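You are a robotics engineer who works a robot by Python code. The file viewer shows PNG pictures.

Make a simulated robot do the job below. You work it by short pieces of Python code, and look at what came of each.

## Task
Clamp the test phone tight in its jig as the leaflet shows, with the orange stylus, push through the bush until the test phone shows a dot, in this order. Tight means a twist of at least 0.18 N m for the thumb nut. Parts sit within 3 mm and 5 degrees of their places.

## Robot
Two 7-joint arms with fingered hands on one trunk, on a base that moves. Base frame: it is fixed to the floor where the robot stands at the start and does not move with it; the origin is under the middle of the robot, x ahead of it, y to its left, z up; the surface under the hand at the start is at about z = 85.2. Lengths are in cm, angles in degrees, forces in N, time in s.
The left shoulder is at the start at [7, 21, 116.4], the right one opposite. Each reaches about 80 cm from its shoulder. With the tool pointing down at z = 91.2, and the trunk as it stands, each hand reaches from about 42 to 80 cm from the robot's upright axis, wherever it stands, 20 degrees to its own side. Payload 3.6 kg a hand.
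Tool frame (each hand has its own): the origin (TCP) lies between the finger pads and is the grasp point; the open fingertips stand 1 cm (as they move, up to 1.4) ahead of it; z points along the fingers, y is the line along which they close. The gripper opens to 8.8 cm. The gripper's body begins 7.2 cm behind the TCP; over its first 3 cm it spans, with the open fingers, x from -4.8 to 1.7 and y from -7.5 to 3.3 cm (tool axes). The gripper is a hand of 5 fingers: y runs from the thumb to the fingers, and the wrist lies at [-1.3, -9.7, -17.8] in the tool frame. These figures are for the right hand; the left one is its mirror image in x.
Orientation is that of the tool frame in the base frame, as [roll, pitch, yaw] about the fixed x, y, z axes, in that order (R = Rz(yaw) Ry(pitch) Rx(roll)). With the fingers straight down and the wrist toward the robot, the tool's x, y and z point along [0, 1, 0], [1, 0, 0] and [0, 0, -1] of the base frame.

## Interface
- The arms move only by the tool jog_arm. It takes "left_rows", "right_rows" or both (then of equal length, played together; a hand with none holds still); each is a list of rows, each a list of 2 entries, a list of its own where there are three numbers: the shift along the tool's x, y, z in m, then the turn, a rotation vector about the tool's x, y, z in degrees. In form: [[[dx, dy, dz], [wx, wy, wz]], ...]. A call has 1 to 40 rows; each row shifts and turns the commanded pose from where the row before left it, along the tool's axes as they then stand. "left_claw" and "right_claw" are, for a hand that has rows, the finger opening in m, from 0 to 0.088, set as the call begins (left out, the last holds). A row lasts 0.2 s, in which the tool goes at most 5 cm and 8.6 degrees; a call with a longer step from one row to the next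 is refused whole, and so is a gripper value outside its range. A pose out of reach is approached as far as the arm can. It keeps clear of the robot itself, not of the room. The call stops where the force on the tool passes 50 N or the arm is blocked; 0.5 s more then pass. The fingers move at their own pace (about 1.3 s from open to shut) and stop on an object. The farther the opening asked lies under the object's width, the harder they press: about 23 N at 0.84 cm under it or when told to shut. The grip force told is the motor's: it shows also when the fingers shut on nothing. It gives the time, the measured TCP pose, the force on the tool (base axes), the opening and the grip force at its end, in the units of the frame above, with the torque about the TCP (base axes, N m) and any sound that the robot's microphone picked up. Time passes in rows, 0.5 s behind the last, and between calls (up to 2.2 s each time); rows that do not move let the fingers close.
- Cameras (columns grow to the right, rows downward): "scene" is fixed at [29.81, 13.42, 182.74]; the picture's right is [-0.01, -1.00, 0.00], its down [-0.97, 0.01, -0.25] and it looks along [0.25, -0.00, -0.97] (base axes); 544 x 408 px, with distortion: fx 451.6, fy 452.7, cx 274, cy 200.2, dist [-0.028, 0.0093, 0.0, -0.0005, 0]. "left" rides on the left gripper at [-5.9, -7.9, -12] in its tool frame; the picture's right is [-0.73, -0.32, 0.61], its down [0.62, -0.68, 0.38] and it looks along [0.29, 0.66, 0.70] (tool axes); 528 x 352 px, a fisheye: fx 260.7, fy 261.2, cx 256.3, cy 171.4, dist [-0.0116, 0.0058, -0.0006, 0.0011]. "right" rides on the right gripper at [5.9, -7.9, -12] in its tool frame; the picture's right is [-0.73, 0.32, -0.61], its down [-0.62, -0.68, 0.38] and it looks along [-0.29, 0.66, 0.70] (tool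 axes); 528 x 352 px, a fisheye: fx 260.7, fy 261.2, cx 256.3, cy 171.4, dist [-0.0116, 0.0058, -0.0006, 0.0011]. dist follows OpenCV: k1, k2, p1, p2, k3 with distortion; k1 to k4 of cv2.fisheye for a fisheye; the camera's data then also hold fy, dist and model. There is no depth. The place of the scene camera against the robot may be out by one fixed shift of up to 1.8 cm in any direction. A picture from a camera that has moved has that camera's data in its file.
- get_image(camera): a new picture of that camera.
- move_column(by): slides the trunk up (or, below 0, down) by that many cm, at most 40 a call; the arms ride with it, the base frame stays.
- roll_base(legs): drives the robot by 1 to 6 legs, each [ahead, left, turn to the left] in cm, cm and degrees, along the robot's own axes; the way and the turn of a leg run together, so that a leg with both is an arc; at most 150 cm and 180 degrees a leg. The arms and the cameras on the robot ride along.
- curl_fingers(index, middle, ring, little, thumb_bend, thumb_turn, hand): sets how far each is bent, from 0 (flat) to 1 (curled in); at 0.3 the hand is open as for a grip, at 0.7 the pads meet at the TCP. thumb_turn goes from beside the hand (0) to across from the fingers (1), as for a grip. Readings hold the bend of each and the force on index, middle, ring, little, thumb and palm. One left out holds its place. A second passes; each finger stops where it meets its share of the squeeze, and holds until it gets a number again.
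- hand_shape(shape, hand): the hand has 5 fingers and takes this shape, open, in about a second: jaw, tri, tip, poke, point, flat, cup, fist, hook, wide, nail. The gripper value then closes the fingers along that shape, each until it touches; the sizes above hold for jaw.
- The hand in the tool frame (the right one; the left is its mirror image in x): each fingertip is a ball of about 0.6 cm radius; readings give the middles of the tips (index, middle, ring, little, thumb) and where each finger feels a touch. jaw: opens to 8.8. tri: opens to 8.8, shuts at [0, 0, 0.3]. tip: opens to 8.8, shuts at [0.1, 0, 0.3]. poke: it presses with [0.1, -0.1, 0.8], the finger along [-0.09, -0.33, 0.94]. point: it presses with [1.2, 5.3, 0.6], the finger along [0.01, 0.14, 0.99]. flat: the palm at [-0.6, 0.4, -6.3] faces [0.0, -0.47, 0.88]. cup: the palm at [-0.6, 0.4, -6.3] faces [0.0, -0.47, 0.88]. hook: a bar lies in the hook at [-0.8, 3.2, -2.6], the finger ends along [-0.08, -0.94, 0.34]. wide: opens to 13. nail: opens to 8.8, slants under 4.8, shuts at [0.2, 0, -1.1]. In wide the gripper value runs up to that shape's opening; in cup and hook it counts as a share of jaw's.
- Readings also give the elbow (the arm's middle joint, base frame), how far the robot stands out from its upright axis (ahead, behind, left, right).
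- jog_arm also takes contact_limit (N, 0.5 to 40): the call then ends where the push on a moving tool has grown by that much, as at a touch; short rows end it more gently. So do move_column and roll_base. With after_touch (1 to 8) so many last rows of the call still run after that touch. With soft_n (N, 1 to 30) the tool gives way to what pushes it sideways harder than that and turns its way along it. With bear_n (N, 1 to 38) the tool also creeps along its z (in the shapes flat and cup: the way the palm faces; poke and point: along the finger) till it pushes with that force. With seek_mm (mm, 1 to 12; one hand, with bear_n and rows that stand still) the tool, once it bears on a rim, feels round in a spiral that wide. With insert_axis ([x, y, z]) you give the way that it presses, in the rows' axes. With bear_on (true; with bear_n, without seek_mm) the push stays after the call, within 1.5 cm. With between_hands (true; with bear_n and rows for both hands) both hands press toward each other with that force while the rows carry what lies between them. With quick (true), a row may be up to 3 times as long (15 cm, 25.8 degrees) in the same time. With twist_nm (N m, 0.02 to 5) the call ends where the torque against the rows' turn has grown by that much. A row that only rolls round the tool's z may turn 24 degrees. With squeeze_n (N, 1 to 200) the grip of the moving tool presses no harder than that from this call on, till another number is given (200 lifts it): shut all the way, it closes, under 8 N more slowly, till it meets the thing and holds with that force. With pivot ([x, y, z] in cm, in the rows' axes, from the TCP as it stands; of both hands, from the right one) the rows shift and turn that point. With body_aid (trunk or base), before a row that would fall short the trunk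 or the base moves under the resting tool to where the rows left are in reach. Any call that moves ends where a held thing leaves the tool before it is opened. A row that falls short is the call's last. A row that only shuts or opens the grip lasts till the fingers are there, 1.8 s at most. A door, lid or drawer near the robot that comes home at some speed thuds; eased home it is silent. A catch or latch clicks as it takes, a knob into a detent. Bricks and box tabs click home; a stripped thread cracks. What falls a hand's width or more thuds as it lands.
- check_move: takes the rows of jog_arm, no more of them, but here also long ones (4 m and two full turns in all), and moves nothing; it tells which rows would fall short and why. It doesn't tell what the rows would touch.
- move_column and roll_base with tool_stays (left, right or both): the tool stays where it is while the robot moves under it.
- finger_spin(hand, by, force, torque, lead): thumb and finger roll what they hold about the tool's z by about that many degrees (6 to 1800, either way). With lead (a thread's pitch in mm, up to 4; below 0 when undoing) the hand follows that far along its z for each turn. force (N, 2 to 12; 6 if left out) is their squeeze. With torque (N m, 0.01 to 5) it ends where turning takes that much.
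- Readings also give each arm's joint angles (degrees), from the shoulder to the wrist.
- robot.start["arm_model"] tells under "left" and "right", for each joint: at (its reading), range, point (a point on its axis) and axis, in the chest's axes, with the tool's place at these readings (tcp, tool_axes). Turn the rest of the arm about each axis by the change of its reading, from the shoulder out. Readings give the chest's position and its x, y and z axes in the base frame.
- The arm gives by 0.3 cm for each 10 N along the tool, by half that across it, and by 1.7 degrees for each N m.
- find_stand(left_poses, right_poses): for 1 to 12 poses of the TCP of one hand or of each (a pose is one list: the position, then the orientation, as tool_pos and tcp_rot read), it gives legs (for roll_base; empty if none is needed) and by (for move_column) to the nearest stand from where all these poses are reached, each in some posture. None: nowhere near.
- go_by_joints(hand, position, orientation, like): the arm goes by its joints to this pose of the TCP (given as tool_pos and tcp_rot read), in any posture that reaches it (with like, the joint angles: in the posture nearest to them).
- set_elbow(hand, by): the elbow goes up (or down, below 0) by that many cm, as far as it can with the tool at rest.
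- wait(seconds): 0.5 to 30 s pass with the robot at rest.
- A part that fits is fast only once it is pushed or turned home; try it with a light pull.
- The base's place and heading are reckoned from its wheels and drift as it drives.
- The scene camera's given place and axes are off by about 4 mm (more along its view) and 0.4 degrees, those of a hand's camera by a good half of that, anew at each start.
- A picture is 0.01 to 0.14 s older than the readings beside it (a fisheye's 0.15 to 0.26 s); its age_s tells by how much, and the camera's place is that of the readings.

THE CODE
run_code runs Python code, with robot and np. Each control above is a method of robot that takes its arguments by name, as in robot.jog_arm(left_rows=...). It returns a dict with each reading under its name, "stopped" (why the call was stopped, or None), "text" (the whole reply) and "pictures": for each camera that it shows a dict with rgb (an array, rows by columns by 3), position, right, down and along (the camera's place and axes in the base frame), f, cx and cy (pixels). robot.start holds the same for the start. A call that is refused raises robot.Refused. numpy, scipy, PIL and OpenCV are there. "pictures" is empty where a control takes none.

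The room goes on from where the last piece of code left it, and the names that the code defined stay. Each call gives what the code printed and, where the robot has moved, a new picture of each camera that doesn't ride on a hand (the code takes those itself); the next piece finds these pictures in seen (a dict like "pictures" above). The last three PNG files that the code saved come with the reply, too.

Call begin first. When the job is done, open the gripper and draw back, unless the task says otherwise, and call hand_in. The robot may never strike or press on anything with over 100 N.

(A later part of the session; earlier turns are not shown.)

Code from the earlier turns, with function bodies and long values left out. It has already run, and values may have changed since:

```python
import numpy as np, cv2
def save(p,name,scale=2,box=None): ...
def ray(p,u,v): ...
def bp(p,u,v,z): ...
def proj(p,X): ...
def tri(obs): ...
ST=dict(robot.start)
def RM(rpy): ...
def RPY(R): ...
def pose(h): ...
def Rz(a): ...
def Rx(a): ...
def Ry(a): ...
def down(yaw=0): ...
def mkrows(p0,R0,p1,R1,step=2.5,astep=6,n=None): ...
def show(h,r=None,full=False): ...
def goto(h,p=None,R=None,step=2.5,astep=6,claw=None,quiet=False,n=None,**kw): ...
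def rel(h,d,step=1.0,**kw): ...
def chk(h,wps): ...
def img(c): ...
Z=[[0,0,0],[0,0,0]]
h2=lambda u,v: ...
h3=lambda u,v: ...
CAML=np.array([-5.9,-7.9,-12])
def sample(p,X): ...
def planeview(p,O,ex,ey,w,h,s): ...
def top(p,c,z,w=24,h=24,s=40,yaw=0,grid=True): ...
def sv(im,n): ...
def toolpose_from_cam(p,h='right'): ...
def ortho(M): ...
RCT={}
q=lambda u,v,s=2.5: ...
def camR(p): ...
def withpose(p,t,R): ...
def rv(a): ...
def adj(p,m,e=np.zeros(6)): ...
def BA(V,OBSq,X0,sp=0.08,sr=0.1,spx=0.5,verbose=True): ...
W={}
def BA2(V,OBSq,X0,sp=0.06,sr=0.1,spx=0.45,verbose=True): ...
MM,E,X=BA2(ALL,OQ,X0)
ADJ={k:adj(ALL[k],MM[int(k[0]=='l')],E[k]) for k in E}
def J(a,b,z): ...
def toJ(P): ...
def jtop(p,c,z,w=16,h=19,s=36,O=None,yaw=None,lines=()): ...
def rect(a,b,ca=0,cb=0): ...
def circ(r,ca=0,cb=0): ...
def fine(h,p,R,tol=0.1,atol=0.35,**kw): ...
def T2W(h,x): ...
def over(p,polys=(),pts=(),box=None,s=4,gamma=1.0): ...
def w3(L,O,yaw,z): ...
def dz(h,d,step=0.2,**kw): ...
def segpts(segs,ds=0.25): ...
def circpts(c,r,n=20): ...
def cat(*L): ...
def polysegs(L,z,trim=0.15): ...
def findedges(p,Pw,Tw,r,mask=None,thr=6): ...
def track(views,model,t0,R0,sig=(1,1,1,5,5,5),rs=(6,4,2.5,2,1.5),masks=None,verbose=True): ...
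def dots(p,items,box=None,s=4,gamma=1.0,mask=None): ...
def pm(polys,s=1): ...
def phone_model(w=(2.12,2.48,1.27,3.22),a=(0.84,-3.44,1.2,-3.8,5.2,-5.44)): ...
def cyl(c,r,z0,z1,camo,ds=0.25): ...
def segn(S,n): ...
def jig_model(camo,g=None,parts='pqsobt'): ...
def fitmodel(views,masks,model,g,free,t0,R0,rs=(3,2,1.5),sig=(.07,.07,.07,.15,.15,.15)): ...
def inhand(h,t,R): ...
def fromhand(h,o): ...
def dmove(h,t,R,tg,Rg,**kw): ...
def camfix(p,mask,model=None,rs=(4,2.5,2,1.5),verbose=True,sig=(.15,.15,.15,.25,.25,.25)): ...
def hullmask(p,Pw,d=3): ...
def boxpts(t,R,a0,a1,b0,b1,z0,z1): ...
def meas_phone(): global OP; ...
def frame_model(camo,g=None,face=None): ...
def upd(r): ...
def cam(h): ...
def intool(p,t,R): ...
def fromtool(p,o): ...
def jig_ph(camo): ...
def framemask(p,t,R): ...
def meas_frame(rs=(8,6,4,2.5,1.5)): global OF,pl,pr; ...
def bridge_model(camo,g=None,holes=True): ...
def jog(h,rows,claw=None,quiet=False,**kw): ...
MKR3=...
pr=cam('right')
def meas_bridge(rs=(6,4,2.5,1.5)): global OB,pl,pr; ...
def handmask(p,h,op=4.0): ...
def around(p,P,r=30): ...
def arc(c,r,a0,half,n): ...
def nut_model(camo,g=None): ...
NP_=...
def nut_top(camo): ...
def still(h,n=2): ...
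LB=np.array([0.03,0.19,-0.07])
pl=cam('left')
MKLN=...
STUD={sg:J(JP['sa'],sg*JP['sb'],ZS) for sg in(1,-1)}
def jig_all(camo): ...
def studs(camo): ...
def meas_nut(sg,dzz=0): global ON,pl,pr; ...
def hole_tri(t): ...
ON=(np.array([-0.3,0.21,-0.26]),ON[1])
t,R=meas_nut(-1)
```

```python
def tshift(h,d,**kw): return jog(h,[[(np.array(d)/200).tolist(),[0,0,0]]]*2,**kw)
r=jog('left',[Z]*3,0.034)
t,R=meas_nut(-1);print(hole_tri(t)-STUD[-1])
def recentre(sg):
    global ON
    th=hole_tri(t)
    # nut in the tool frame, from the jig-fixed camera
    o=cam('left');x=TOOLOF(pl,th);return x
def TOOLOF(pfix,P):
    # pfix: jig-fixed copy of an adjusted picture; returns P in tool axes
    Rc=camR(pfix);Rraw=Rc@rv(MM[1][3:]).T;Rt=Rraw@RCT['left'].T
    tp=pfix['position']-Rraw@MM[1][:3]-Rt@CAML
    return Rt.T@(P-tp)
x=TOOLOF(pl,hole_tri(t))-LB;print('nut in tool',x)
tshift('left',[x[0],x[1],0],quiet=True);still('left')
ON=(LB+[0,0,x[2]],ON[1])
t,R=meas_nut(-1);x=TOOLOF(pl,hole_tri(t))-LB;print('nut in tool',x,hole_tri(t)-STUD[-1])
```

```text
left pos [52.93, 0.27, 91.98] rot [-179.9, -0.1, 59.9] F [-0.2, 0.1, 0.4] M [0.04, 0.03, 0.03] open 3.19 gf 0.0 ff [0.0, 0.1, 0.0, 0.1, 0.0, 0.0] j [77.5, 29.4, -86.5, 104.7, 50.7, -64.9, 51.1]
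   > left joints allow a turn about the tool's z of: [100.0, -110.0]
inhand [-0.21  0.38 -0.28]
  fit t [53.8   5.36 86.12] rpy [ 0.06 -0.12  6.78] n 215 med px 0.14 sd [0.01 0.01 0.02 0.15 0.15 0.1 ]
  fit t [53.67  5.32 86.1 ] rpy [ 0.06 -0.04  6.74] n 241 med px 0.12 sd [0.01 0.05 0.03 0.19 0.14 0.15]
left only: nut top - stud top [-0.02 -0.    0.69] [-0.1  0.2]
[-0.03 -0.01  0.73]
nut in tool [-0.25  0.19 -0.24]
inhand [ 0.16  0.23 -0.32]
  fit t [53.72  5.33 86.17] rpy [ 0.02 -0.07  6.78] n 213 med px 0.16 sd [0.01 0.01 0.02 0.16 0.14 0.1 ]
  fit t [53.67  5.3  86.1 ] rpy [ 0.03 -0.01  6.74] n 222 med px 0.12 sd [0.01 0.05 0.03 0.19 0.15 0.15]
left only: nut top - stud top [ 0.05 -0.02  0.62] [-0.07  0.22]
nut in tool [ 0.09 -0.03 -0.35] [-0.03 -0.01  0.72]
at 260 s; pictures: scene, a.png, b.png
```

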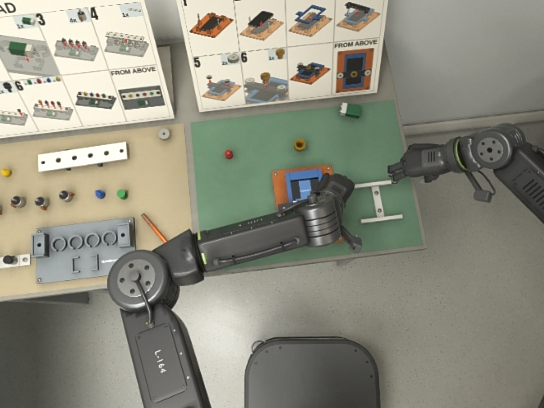

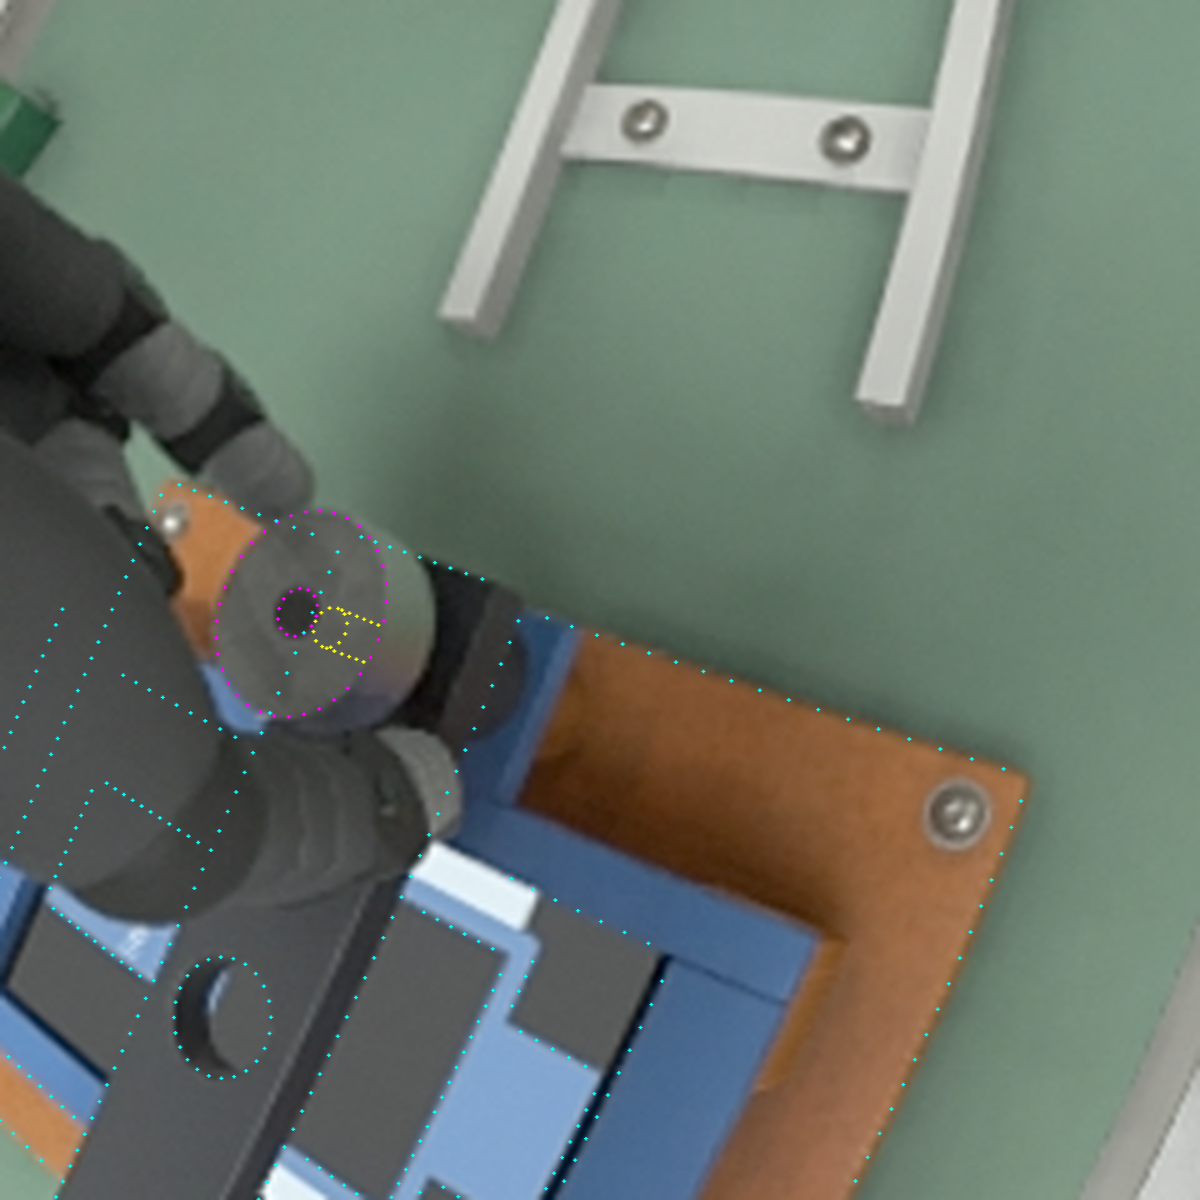

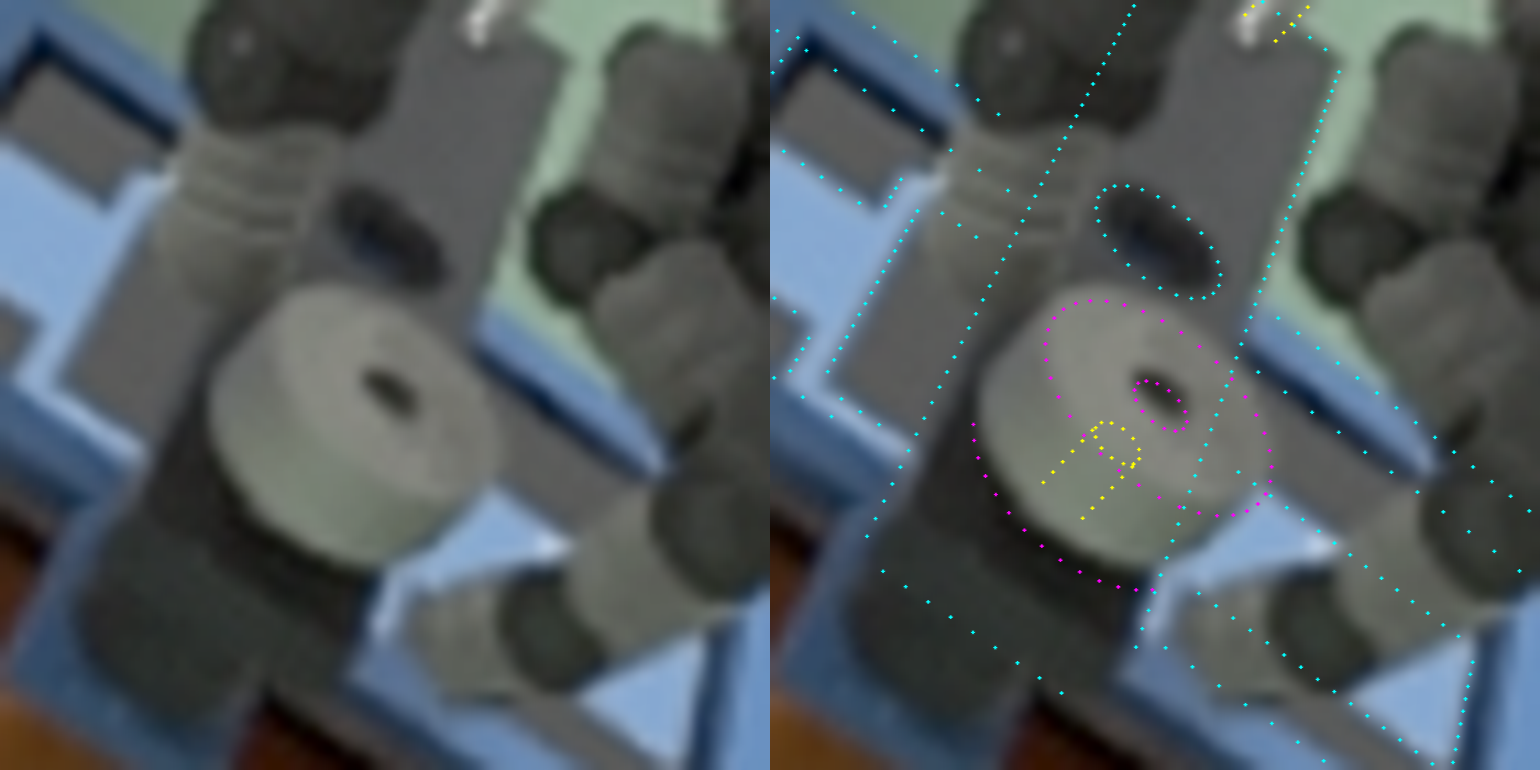

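```python
tshift('left',[0.06,0,-0.1],quiet=True)
def spin(**kw):
    r=upd(robot.finger_spin(hand='left',**kw));show('left',r);print('time',ST['time'],{k:v for k,v in r.items() if not k.startswith(('left_','right_')) and k not in('text','pictures','time','chest position','chest axes','stands out','trunk travel left (down, up)','robot x, y, heading')});return r
def nut_state(sg,z0):
    global t,pl,pr
    pl=cam('left');pr=cam('right');t=STUD[sg]+[0,0,z0]
    nm=lambda p:hullmask(p,boxpts(t,np.eye(3),-1.3,1.3,-1.3,1.3,-1.4,0),3)
    hm=handmask(pr,'left',1.9)
    pl=camfix(pl,MKLN|nm(pl),jig_all,rs=(5,3,2,1.5),verbose=False);pr=camfix(pr,MKR3|nm(pr)|hm,jig_all,rs=(5,3,2,1.5),verbose=False)
    t,_=track([pl],nut_top,t,np.eye(3),sig=(.02,.02,.4,.01,.01,.01),masks=[MKLN],rs=(4,3,2,1.5),verbose=False);t1=t-STUD[sg]
    t=hole_tri(t);x=TOOLOF(pl,t)-LB
    print('nut top - stud top: left',t1,'both',t-STUD[sg],'in tool',x)
    sv(np.hstack([dots(pl,[(nut_top,t,np.eye(3))],box=around(pl,t,40),s=9,gamma=.7),dots(pr,[(nut_top,t,np.eye(3))],box=around(pr,STUD[sg],40),s=9,gamma=.7)]),'a.png')
    return (t-STUD[sg])[2],x
r=spin(by=360,force=6,torque=0.08,lead=0.8)
still('left');z,x=nut_state(-1,0.65)
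```

```text
left pos [53.07, -0.06, 91.8] rot [-179.8, -0.1, 59.9] F [-0.8, -0.3, -0.2] M [0.01, 0.0, 0.0] open 2.66 gf 0.0 ff [0.0, 0.1, 0.0, 0.0, 0.0, 0.0] j [77.4, 28.7, -86.4, 103.9, 50.7, -64.8, 50.9]
   > fingers rolled: 359.0
   > strokes: 11
time 285.9 {'stopped': None, 'fingers rolled': 359.0, 'strokes': 11}
nut top - stud top: left [-0.   -0.01  0.57] both [-0.03 -0.03  0.61] in tool [-0.1  -0.14 -0.2 ]
at 286 s; pictures: scene, a.png
```

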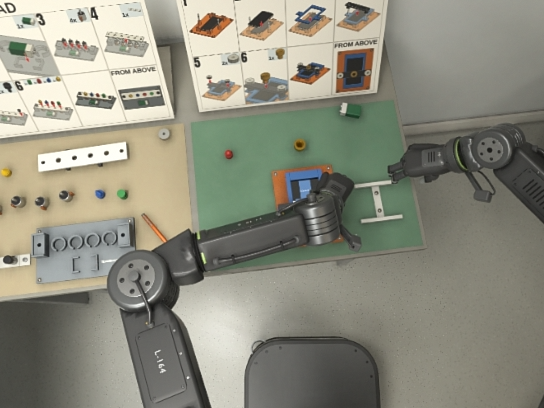

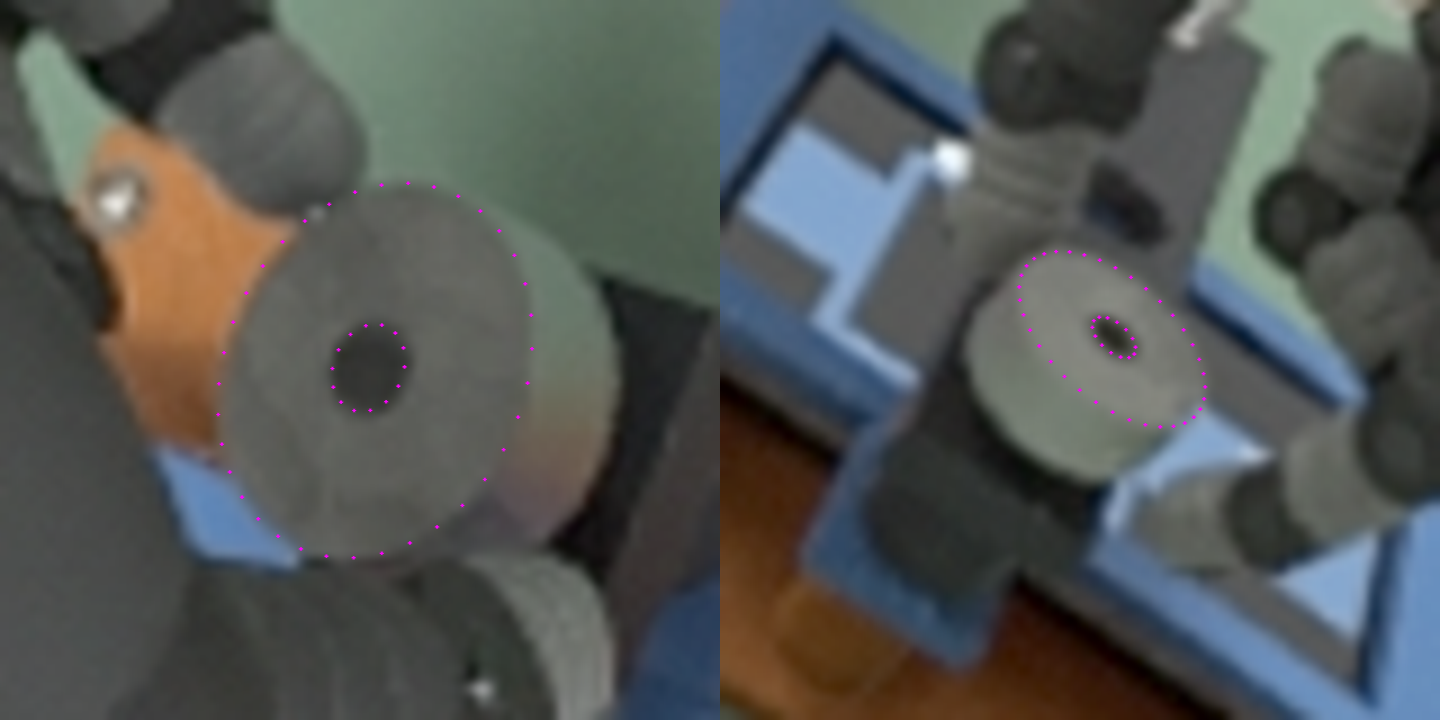

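```python
tshift('left',[x[0]*.7,x[1]*.7,0],quiet=True)
r=spin(by=900,force=6,torque=0.08,lead=1.0)
still('left');z,x=nut_state(-1,0.4)
```

```text
left pos [53.01, -0.01, 91.63] rot [-179.5, 0.1, 29.3] F [0.0, -0.2, 0.8] M [-0.01, 0.01, -0.04] open 3.16 gf 0.1 ff [0.1, 0.0, 0.0, 0.0, 0.0, 0.0] j [77.8, 30.6, -85.7, 96.1, 76.0, -52.7, 5.5] STOPPED: the twist at the wrist rose to the torque asked for
   > fingers rolled: 819.0
   > strokes: 23
   > stopped: the twist at the wrist rose to the torque asked for
time 348.7 {'stopped': 'the twist at the wrist rose to the torque asked for', 'fingers rolled': 819.0, 'strokes': 23}
nut top - stud top: left [-0.01 -0.01  0.25] both [-0.05 -0.01  0.32] in tool [-0.09  0.03 -0.18]
at 349 s; pictures: scene, a.png
```

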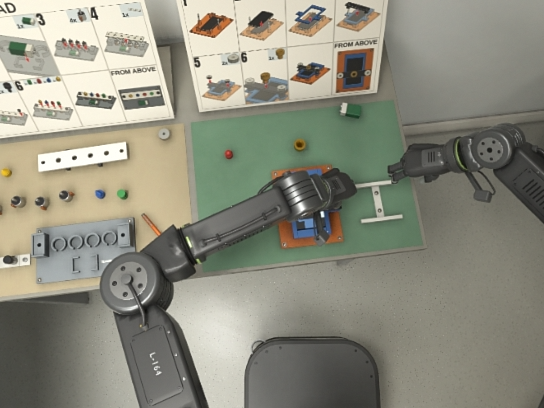

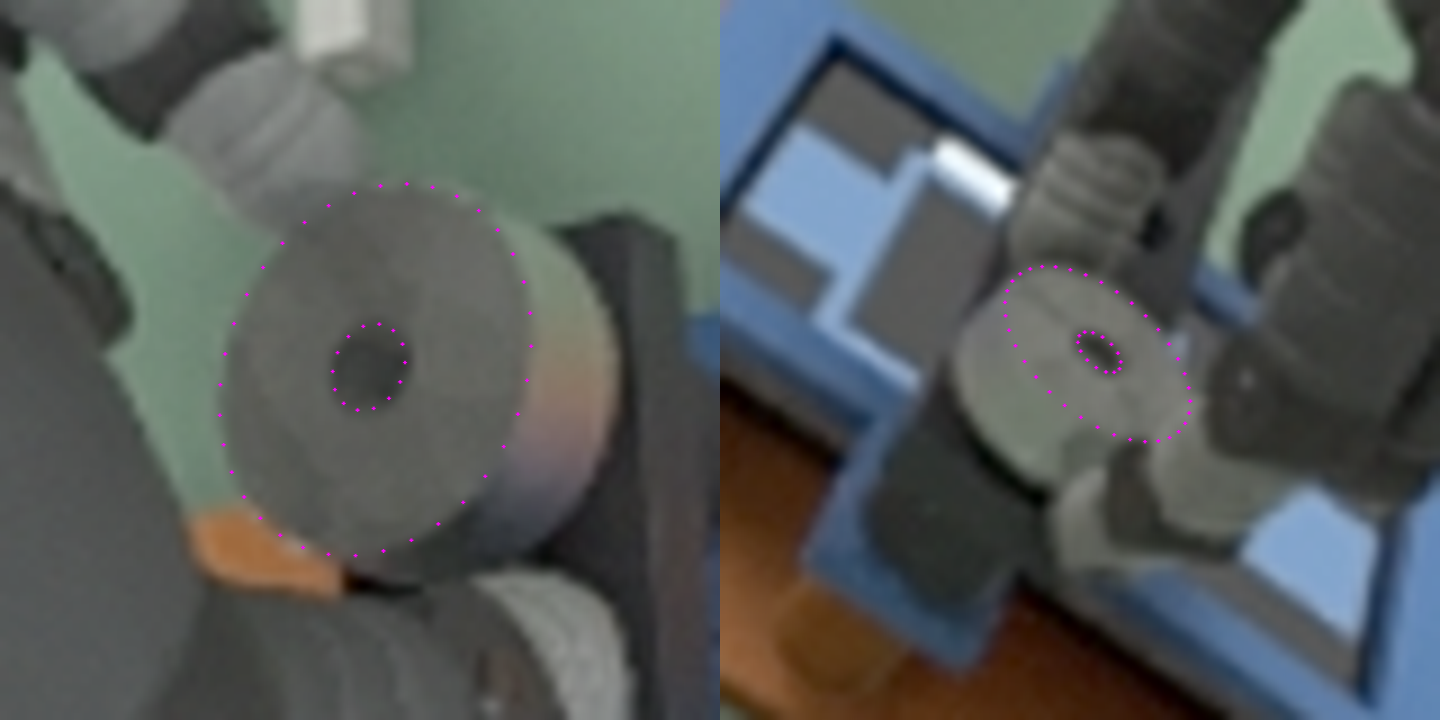

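```python
dz('left',2,0.4,contact_limit=4,quiet=True);dz('left',4,1,quiet=True)
print('leaflet2 corner',tri([(ADJ['lb'],*q(914,374)),(ADJ['la'],*q(808,229)),(W['n2'],*q(469,791))]))
N2=X['nut2'].copy()
chk('left',[([58,25,99],down(0)),([N2[0],N2[1],94],down(35)),([N2[0],N2[1],86.5],down(35))])
goto('left',[58,25,99],down(0),quiet=True,claw=0.038)
goto('left',[N2[0]-1,N2[1],95],down(35),quiet=True)
fine('left',np.array([N2[0],N2[1],90.0]),down(35),step=1.0);still('left')
pl=cam('left');t,R=track([pl],nut_top,N2,np.eye(3),sig=(.3,.3,.15,.01,.01,.01));print(intool(pl,t,R)[0]-LB)
sv(over(pl,[w3(circ(1.25),t,0,t[2])],box=(170,110,400,330),s=5,gamma=.7),'a.png')
```

```text
leaflet2 corner (array([74.85, 35.46, 85.59]), [0.06, 0.09, 0.05])
every row is in reach
left fingertips at the last pose, as now bent (base frame): [[72.1, 38.6, 86.1], [69.6, 37.7, 90.4], [68.6, 38.7, 91.1], [67.9, 39.5, 91.6], [68.5, 36.1, 86.2]]
left pos [70.47, 37.42, 90.02] rot [-179.8, -0.4, 124.9] F [0.9, -0.4, -0.1] M [-0.01, 0.02, 0.0] open 3.77 gf 0.1 ff [0.0, 0.0, 0.0, 0.0, 0.1, 0.0] j [77.5, 37.0, -81.8, 51.7, 50.5, -62.2, 58.6]
   > left joints allow a turn about the tool's z of: [60.0, -30.0]
  fit t [70.32 37.61 86.92] rpy [ 0. -0.  0.] n 48 med px 0.20 sd [0.03 0.07 0.11 0.01 0.01 0.01]
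[0.12 0.04 3.39]
at 360 s; pictures: scene, a.png
```

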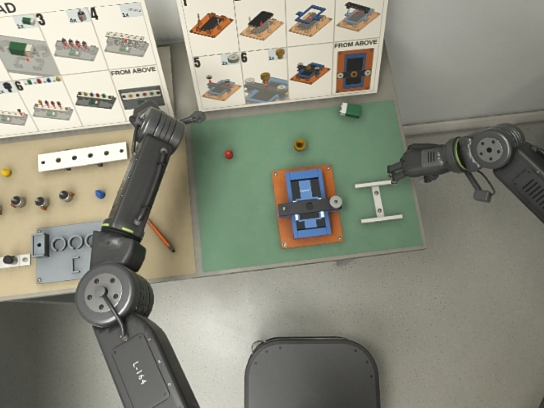

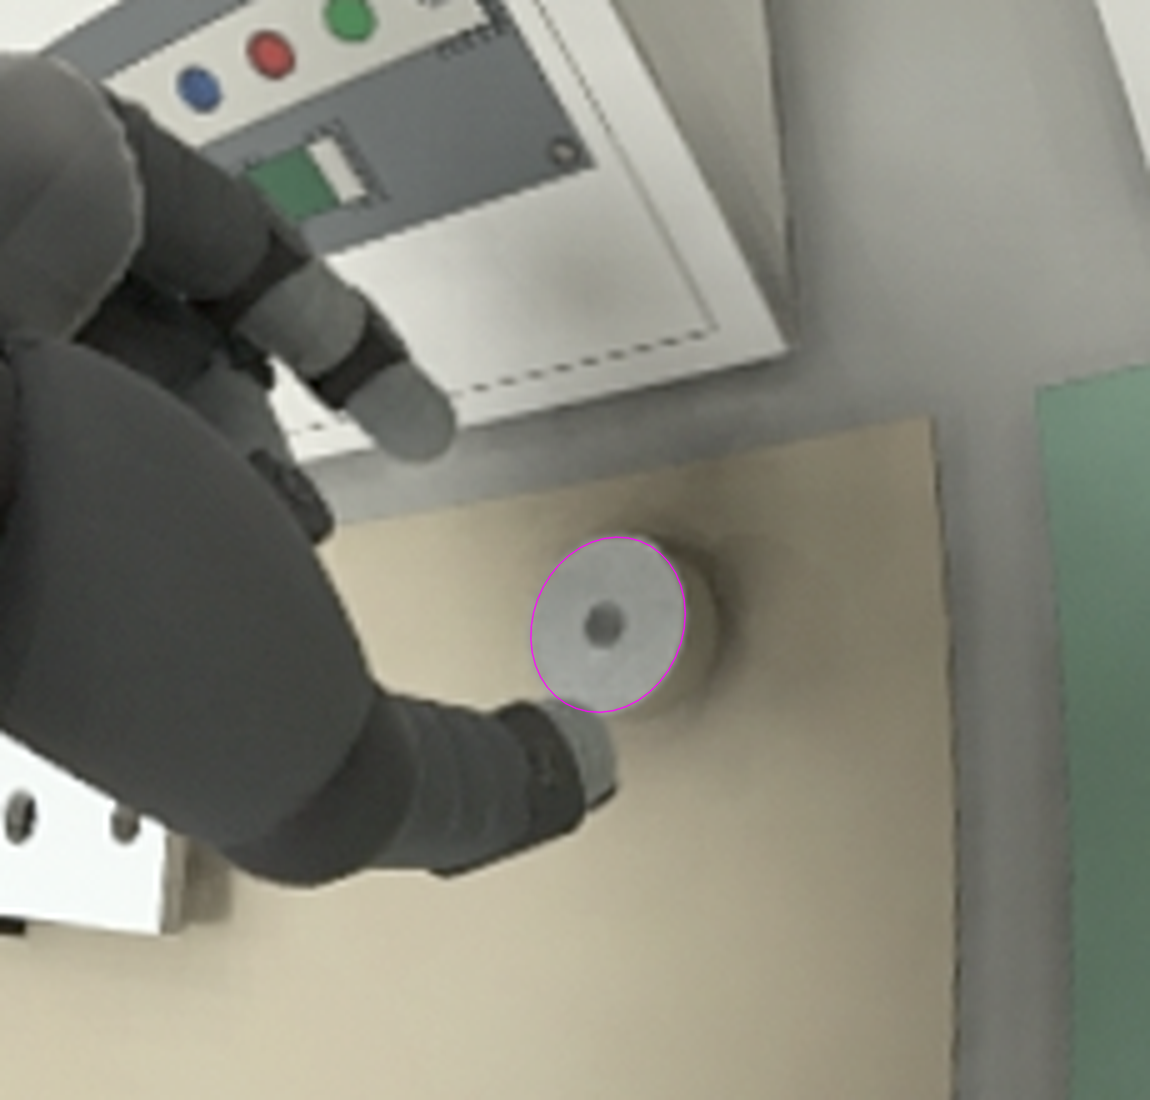

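```python
tshift('left',[0.09,0.04,1.2],quiet=True)
dz('left',-2.35,0.15,contact_limit=2.5);still('left')
MKT=pm([[(270,235),(300,235),(300,280),(230,280),(230,240)]])
for i in range(3):
    pl=cam('left');tp,Rt=pl['tool'];t,R=track([pl],nut_top,tp+Rt@np.array([0.03,.19,-.3]),np.eye(3),sig=(.3,.3,.02,.01,.01,.01),masks=[MKT],verbose=False);x=intool(pl,t,R)[0]-LB;print(x)
    if abs(x[0]-0.02)<0.05 and abs(x[1])<0.12:break
    tshift('left',[x[0]-0.02,x[1],0],quiet=True);still('left')
sv(over(pl,[w3(circ(1.25),t,0,t[2])],box=(220,150,340,300),s=8,gamma=.7),'a.png')
```

```text
left pos [70.12, 37.61, 86.37] rot [-179.8, -0.4, 124.9] F [-0.1, 0.7, -0.9] M [0.01, 0.01, -0.03] open 3.77 gf 0.0 ff [0.0, 0.1, 0.1, 0.1, 0.0, 0.0] j [74.0, 35.5, -81.6, 48.4, 49.2, -58.2, 59.1]
   > left joints allow a turn about the tool's z of: [50.0, -30.0]
[-0.18 -0.06 -0.23]
[ 0.08 -0.   -0.23]
[ 0.12  0.   -0.23]
at 369 s; pictures: scene, a.png
```

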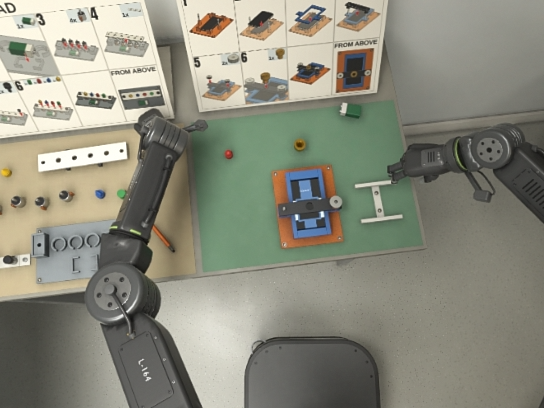

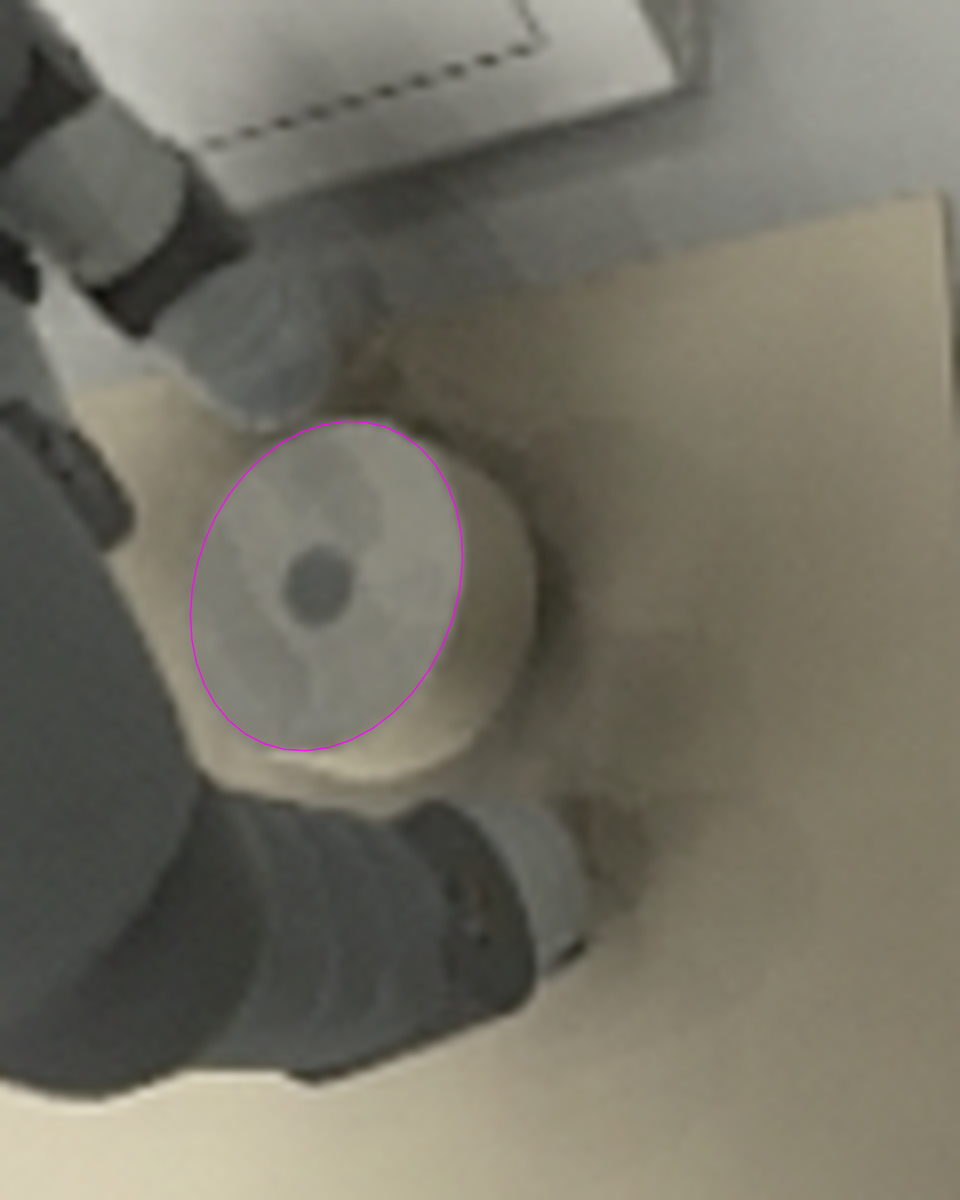

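```python
pl=cam('left');tp,Rt=pl['tool'];t,R=track([pl],nut_top,tp+Rt@np.array([0.03,.19,-.3]),np.eye(3),sig=(.3,.3,.02,.01,.01,.01),masks=[MKT],verbose=False);x=intool(pl,t,R)[0]-LB;print(x)
if abs(x[0])<0.13:
    r=jog('left',[Z]*2,0.0,squeeze_n=6)
    r=jog('left',[Z]*2);print(ST['left_fingertips'],ST.get('left_touch'))
    p1=cam('left');tp,Rt=p1['tool'];t,R=track([p1],nut_top,tp+Rt@np.array([0.03,.19,-.3]),np.eye(3),sig=(.3,.3,.02,.01,.01,.01),masks=[MKLN]);ON=intool(p1,t,R);print(ON[0]-LB)
    dz('left',2,0.4);still('left');print(ST['left_fingertips'],ST.get('left_touch'))
    pl=cam('left')
    sv(np.hstack([over(p,box=(220,160,320,290),s=8,gamma=.7) for p in(p1,pl)]),'a.png')
```

```text
[ 0.01  0.11 -0.23]
left pos [70.23, 37.34, 86.47] rot [-179.8, -0.4, 124.9] F [0.4, 1.0, -0.3] M [-0.01, -0.02, 0.0] open 2.32 gf 6.1 ff [5.3, 0.1, 0.1, 0.0, 5.3, 0.0] j [73.9, 35.4, -81.6, 48.6, 49.0, -58.3, 59.5]
   > left joints allow a turn about the tool's z of: [50.0, -30.0]
left pos [70.23, 37.34, 86.48] rot [-179.8, -0.4, 124.9] F [0.1, 0.4, -0.5] M [0.02, 0.01, 0.01] open 2.32 gf 6.4 ff [5.3, 0.1, 0.0, 0.1, 5.3, 0.0] j [73.9, 35.4, -81.6, 48.6, 49.0, -58.3, 59.5]
   > left joints allow a turn about the tool's z of: [50.0, -30.0]
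[[-0.14, 1.61, 0.33], [0.73, -0.18, -4.97], [2.12, -0.47, -5.38], [3.17, -0.41, -5.84], [-0.04, -1.78, 0.15]] [[0.01, 1.19, 0.3], None, None, None, [-0.1, -1.42, 0.17]]
  fit t [70.27 37.5  86.88] rpy [0. 0. 0.] n 32 med px 0.23 sd [0.02 0.02 0.02 0.01 0.01 0.01]
[-0.02 -0.11 -0.23]
left pos [70.31, 37.48, 88.42] rot [-179.8, -0.4, 124.9] F [0.2, 0.1, -0.3] M [0.03, -0.02, 0.02] open 2.32 gf 5.8 ff [5.2, 0.1, 0.0, 0.0, 5.1, 0.0] j [75.4, 36.6, -80.8, 51.1, 49.2, -60.9, 59.1]
   > left joints allow a turn about the tool's z of: [50.0, -30.0]
[[-0.14, 1.61, 0.33], [0.73, -0.18, -4.97], [2.1, -0.37, -5.5], [3.17, -0.41, -5.84], [-0.01, -1.78, 0.26]] [[0.02, 1.27, 0.28], None, None, None, [-0.07, -1.48, 0.18]]
at 373 s; pictures: scene, a.png
```

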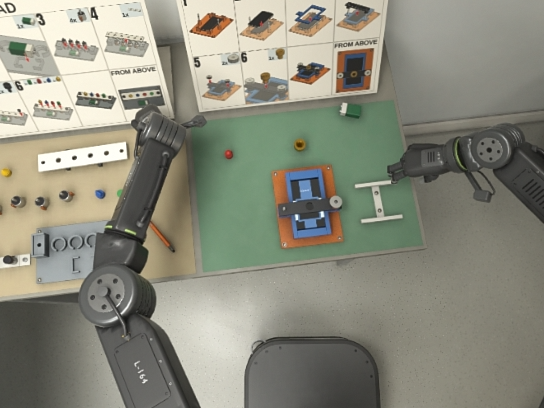

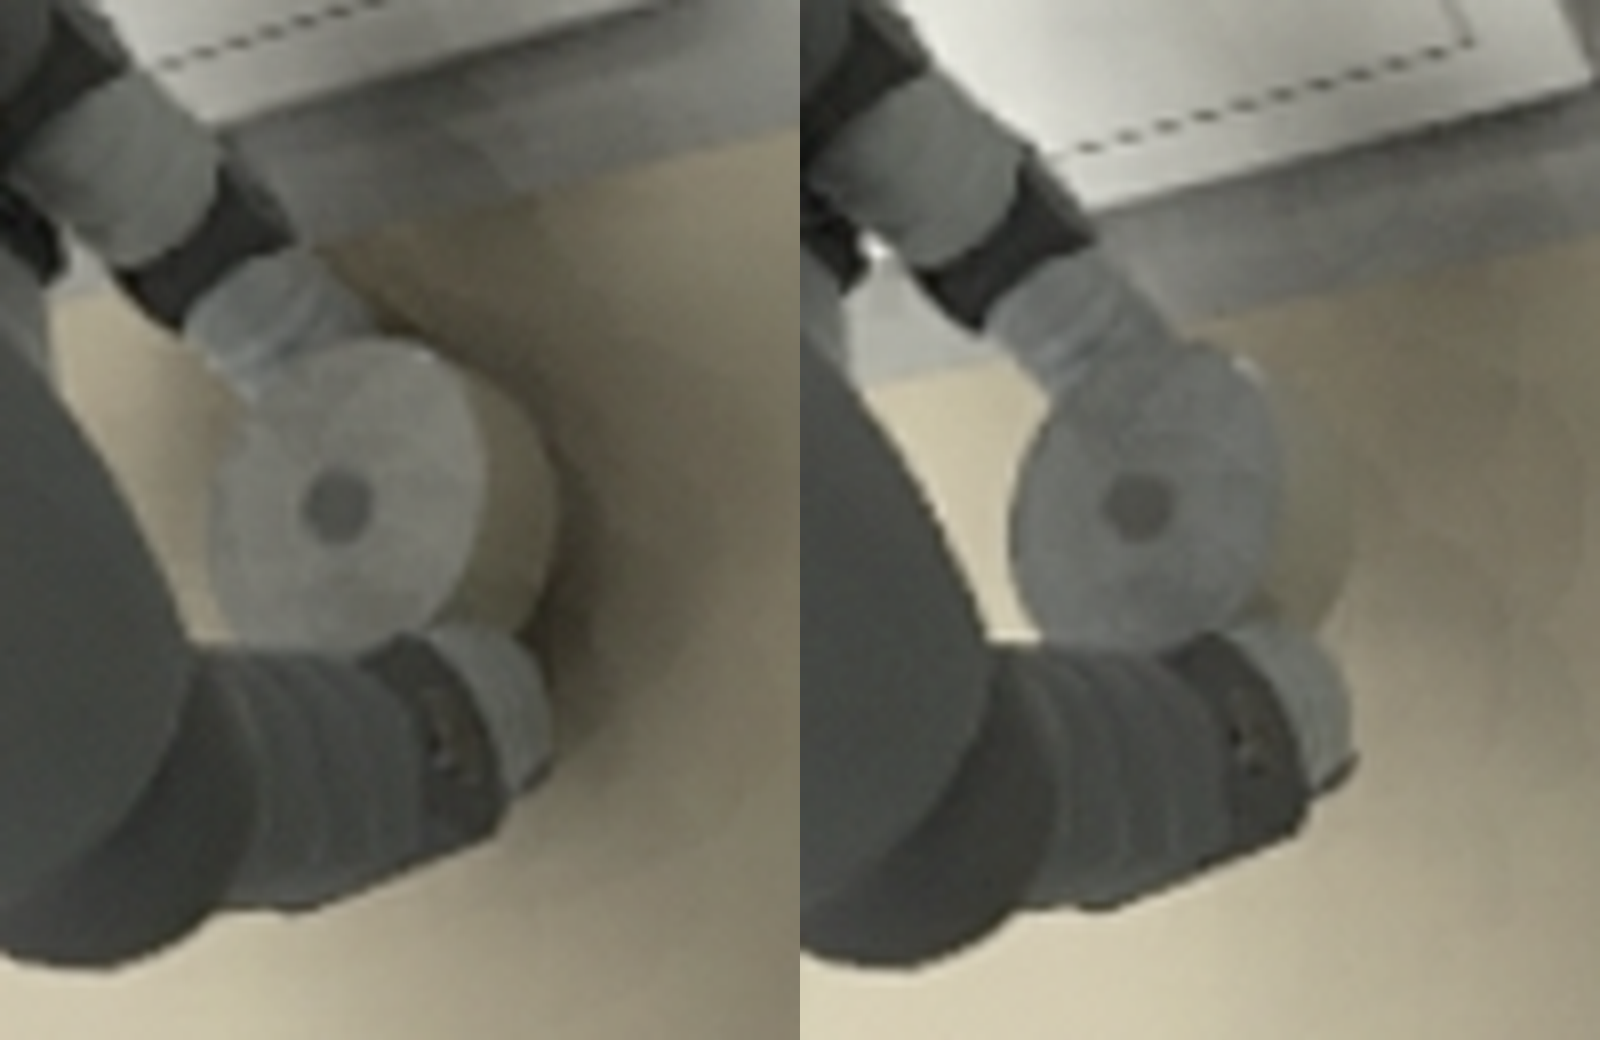

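```python
dz('left',7,1.0,quiet=True)
goto('right',[56,-7,95],down(85),quiet=True)
goto('left',[58,20,96.5],down(0),quiet=True,step=2,astep=4)
fine('left',STUD[1]+[0,0,2.3],down(-15),step=1.5,astep=4);still('left')
print(ST['left_fingertips'],ST.get('left_touch'))
t,R=meas_nut(1);print(hole_tri(t)-STUD[1])
```

```text
left pos [51.88, 10.49, 94.03] rot [180.0, -0.2, 75.0] F [1.8, -0.7, -0.4] M [0.0, -0.03, -0.02] open 2.31 gf 6.1 ff [4.8, 0.0, 0.0, 0.1, 4.8, 0.1] j [76.8, 45.1, -83.8, 116.5, 48.3, -71.3, 60.7]
   > left joints allow a turn about the tool's z of: [120.0, -110.0]
[[-0.01, 1.61, 0.23], [0.73, -0.18, -4.97], [2.08, -0.36, -5.48], [3.17, -0.41, -5.84], [-0.01, -1.78, 0.26]] [[0.03, 1.21, 0.35], None, None, None, [-0.28, -1.31, 0.16]]
inhand [ 0.02  0.12 -0.31]
  fit t [53.78  5.49 86.19] rpy [0.12 0.12 6.67] n 349 med px 0.22 sd [0.01 0.01 0.02 0.14 0.1  0.08]
  fit t [53.6   5.22 86.09] rpy [0.07 0.07 6.9 ] n 366 med px 0.16 sd [0.01 0.03 0.03 0.16 0.13 0.1 ]
left only: nut top - stud top [-0.01 -0.2   2.58] [ 0.08 -0.36]
[-0.03 -0.2   2.65]
at 384 s; pictures: scene, a.png, b.png
```

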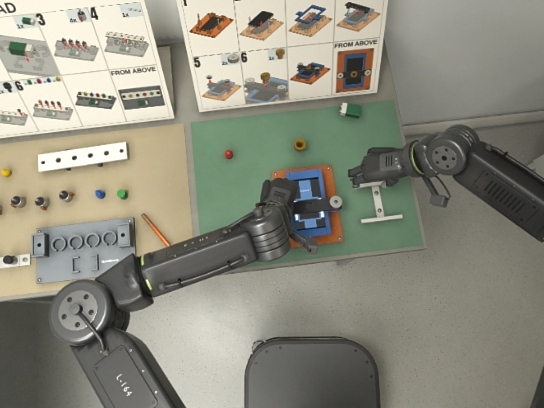

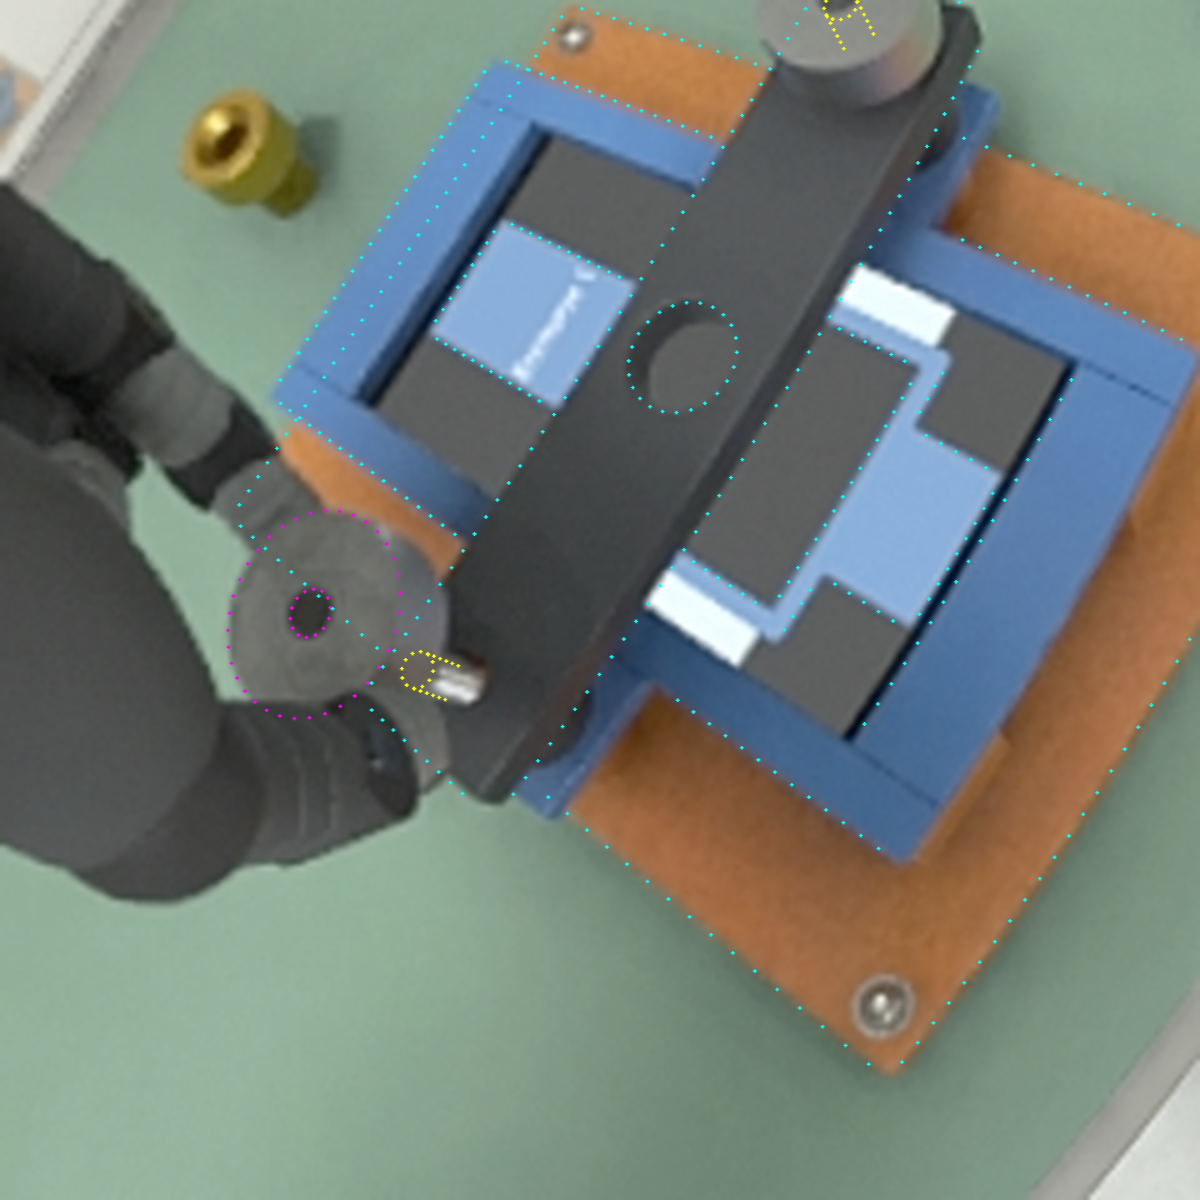

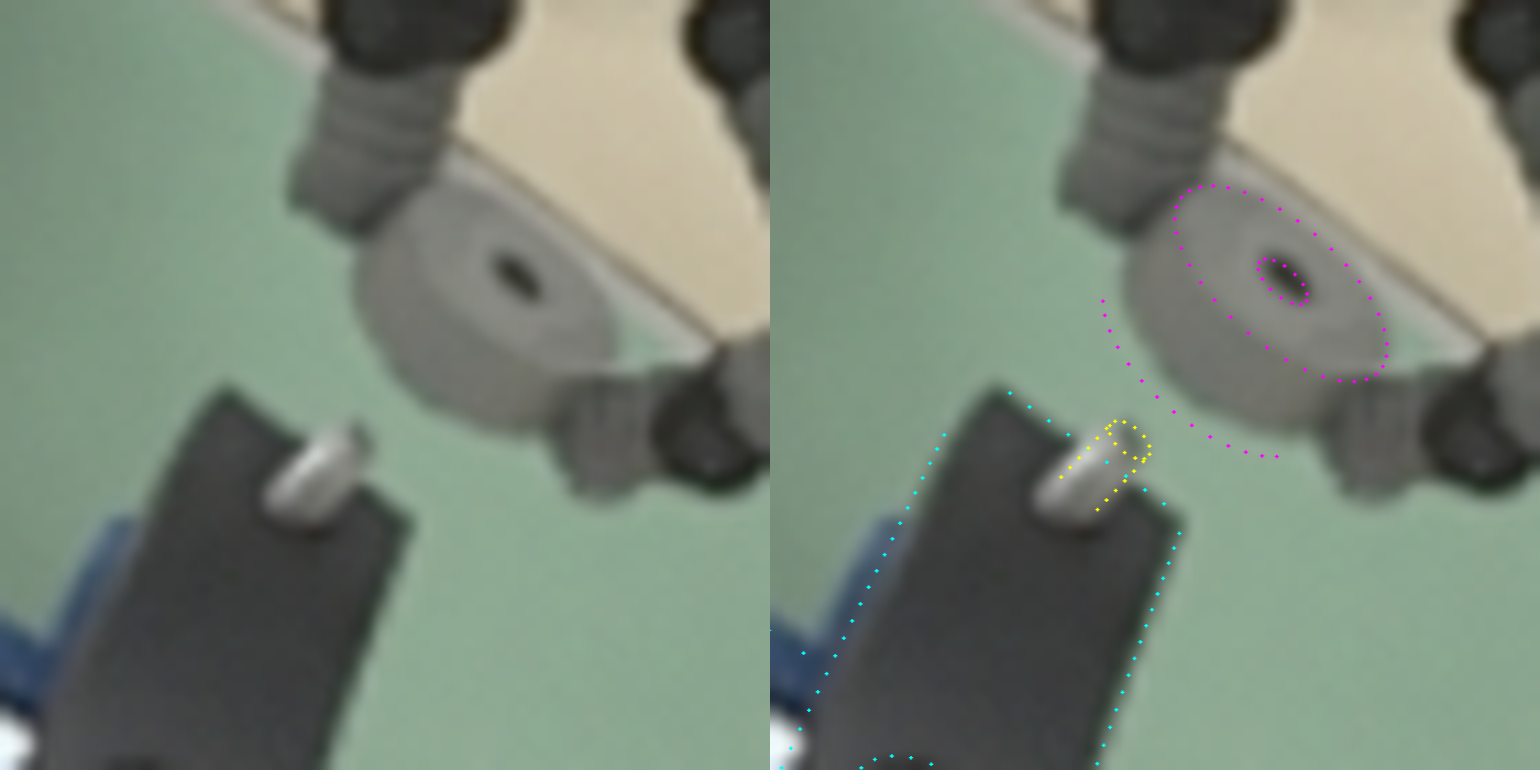

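```python
rel('left',[0,0.2,-0.9],step=0.25,quiet=True);still('left')
for i in range(3):
    t,R=meas_nut(1);e=hole_tri(t)-STUD[1]-[-0.04,0,0];print(e)
    if np.hypot(*e[:2])<0.06:break
    rel('left',[-e[0]*.8,-e[1]*.8,0],quiet=True);still('left')
if np.hypot(*e[:2])<0.09:
    r=dz('left',-1.25,0.06,contact_limit=2.5);still('left',3);print(ST['left_mean force'],ST['left_fingertips'],ST.get('left_touch'))
    t,R=meas_nut(1);print(hole_tri(t)-STUD[1])
```

```text
inhand [ 0.05  0.14 -0.31]
  fit t [53.79  5.5  86.02] rpy [0.15 0.12 6.73] n 371 med px 0.22 sd [0.01 0.01 0.02 0.14 0.1  0.08]
  fit t [53.6   5.22 86.09] rpy [0.08 0.07 6.9 ] n 362 med px 0.18 sd [0.01 0.03 0.03 0.17 0.13 0.11]
left only: nut top - stud top [0.04 0.02 1.71] [ 0.07 -0.38]
[0.06 0.03 1.77]
inhand [ 0.05  0.13 -0.31]
  fit t [53.69  5.42 86.17] rpy [0.13 0.13 6.7 ] n 373 med px 0.22 sd [0.01 0.01 0.02 0.14 0.1  0.08]
  fit t [53.6   5.22 86.09] rpy [0.07 0.07 6.91] n 361 med px 0.17 sd [0.01 0.03 0.03 0.17 0.13 0.11]
left only: nut top - stud top [-0.06 -0.07  1.74] [ 0.05 -0.38]
[-0.05 -0.07  1.81]
inhand [ 0.06  0.14 -0.31]
  fit t [53.86  5.44 86.17] rpy [0.1  0.17 6.74] n 373 med px 0.23 sd [0.01 0.01 0.02 0.14 0.1  0.08]
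  fit t [53.6   5.23 86.09] rpy [0.06 0.07 6.91] n 359 med px 0.18 sd [0.01 0.03 0.03 0.17 0.13 0.11]
left only: nut top - stud top [-0.04  0.05  1.76] [ 0.04 -0.4 ]
[-0.03  0.05  1.84]
left pos [51.75, 10.45, 92.18] rot [179.9, -0.2, 75.0] F [0.1, -0.9, -1.1] M [-0.01, -0.02, 0.01] open 2.27 gf 6.3 ff [5.5, 0.0, 0.0, 0.0, 5.2, 0.0] j [74.5, 45.2, -84.6, 116.0, 45.5, -69.7, 61.1] STOPPED: stopped in row 19 (left hand): the force on the tool changed by as much as was asked; the commanded pose now lies on the row's line, as far along as the tool got
   > left joints allow a turn about the tool's z of: [130.0, -110.0]
   > stopped in row 19 (left hand): the force on the tool changed by as much as was asked; the commanded pose now lies on the row's line, as far along as the tool got
[-0.37, -1.37, -1.15] [[-0.01, 1.61, 0.23], [0.73, -0.18, -4.97], [2.08, -0.36, -5.48], [3.17, -0.41, -5.84], [-0.06, -1.68, 0.27]] [[-0.01, 1.31, 0.26], None, None, None, [-0.12, -1.3, 0.16]]
inhand [-0.03  0.14 -0.31]
  fit t [53.85  5.45 86.26] rpy [0.1  0.11 6.7 ] n 360 med px 0.25 sd [0.01 0.01 0.02 0.14 0.1  0.08]
  fit t [53.6   5.22 86.09] rpy [0.07 0.08 6.92] n 346 med px 0.18 sd [0.01 0.03 0.03 0.17 0.13 0.11]
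left only: nut top - stud top [-0.04 -0.07  0.69] [ 0.04 -0.36]
[-0.06 -0.06  0.73]
at 393 s; pictures: scene, a.png, b.png
```

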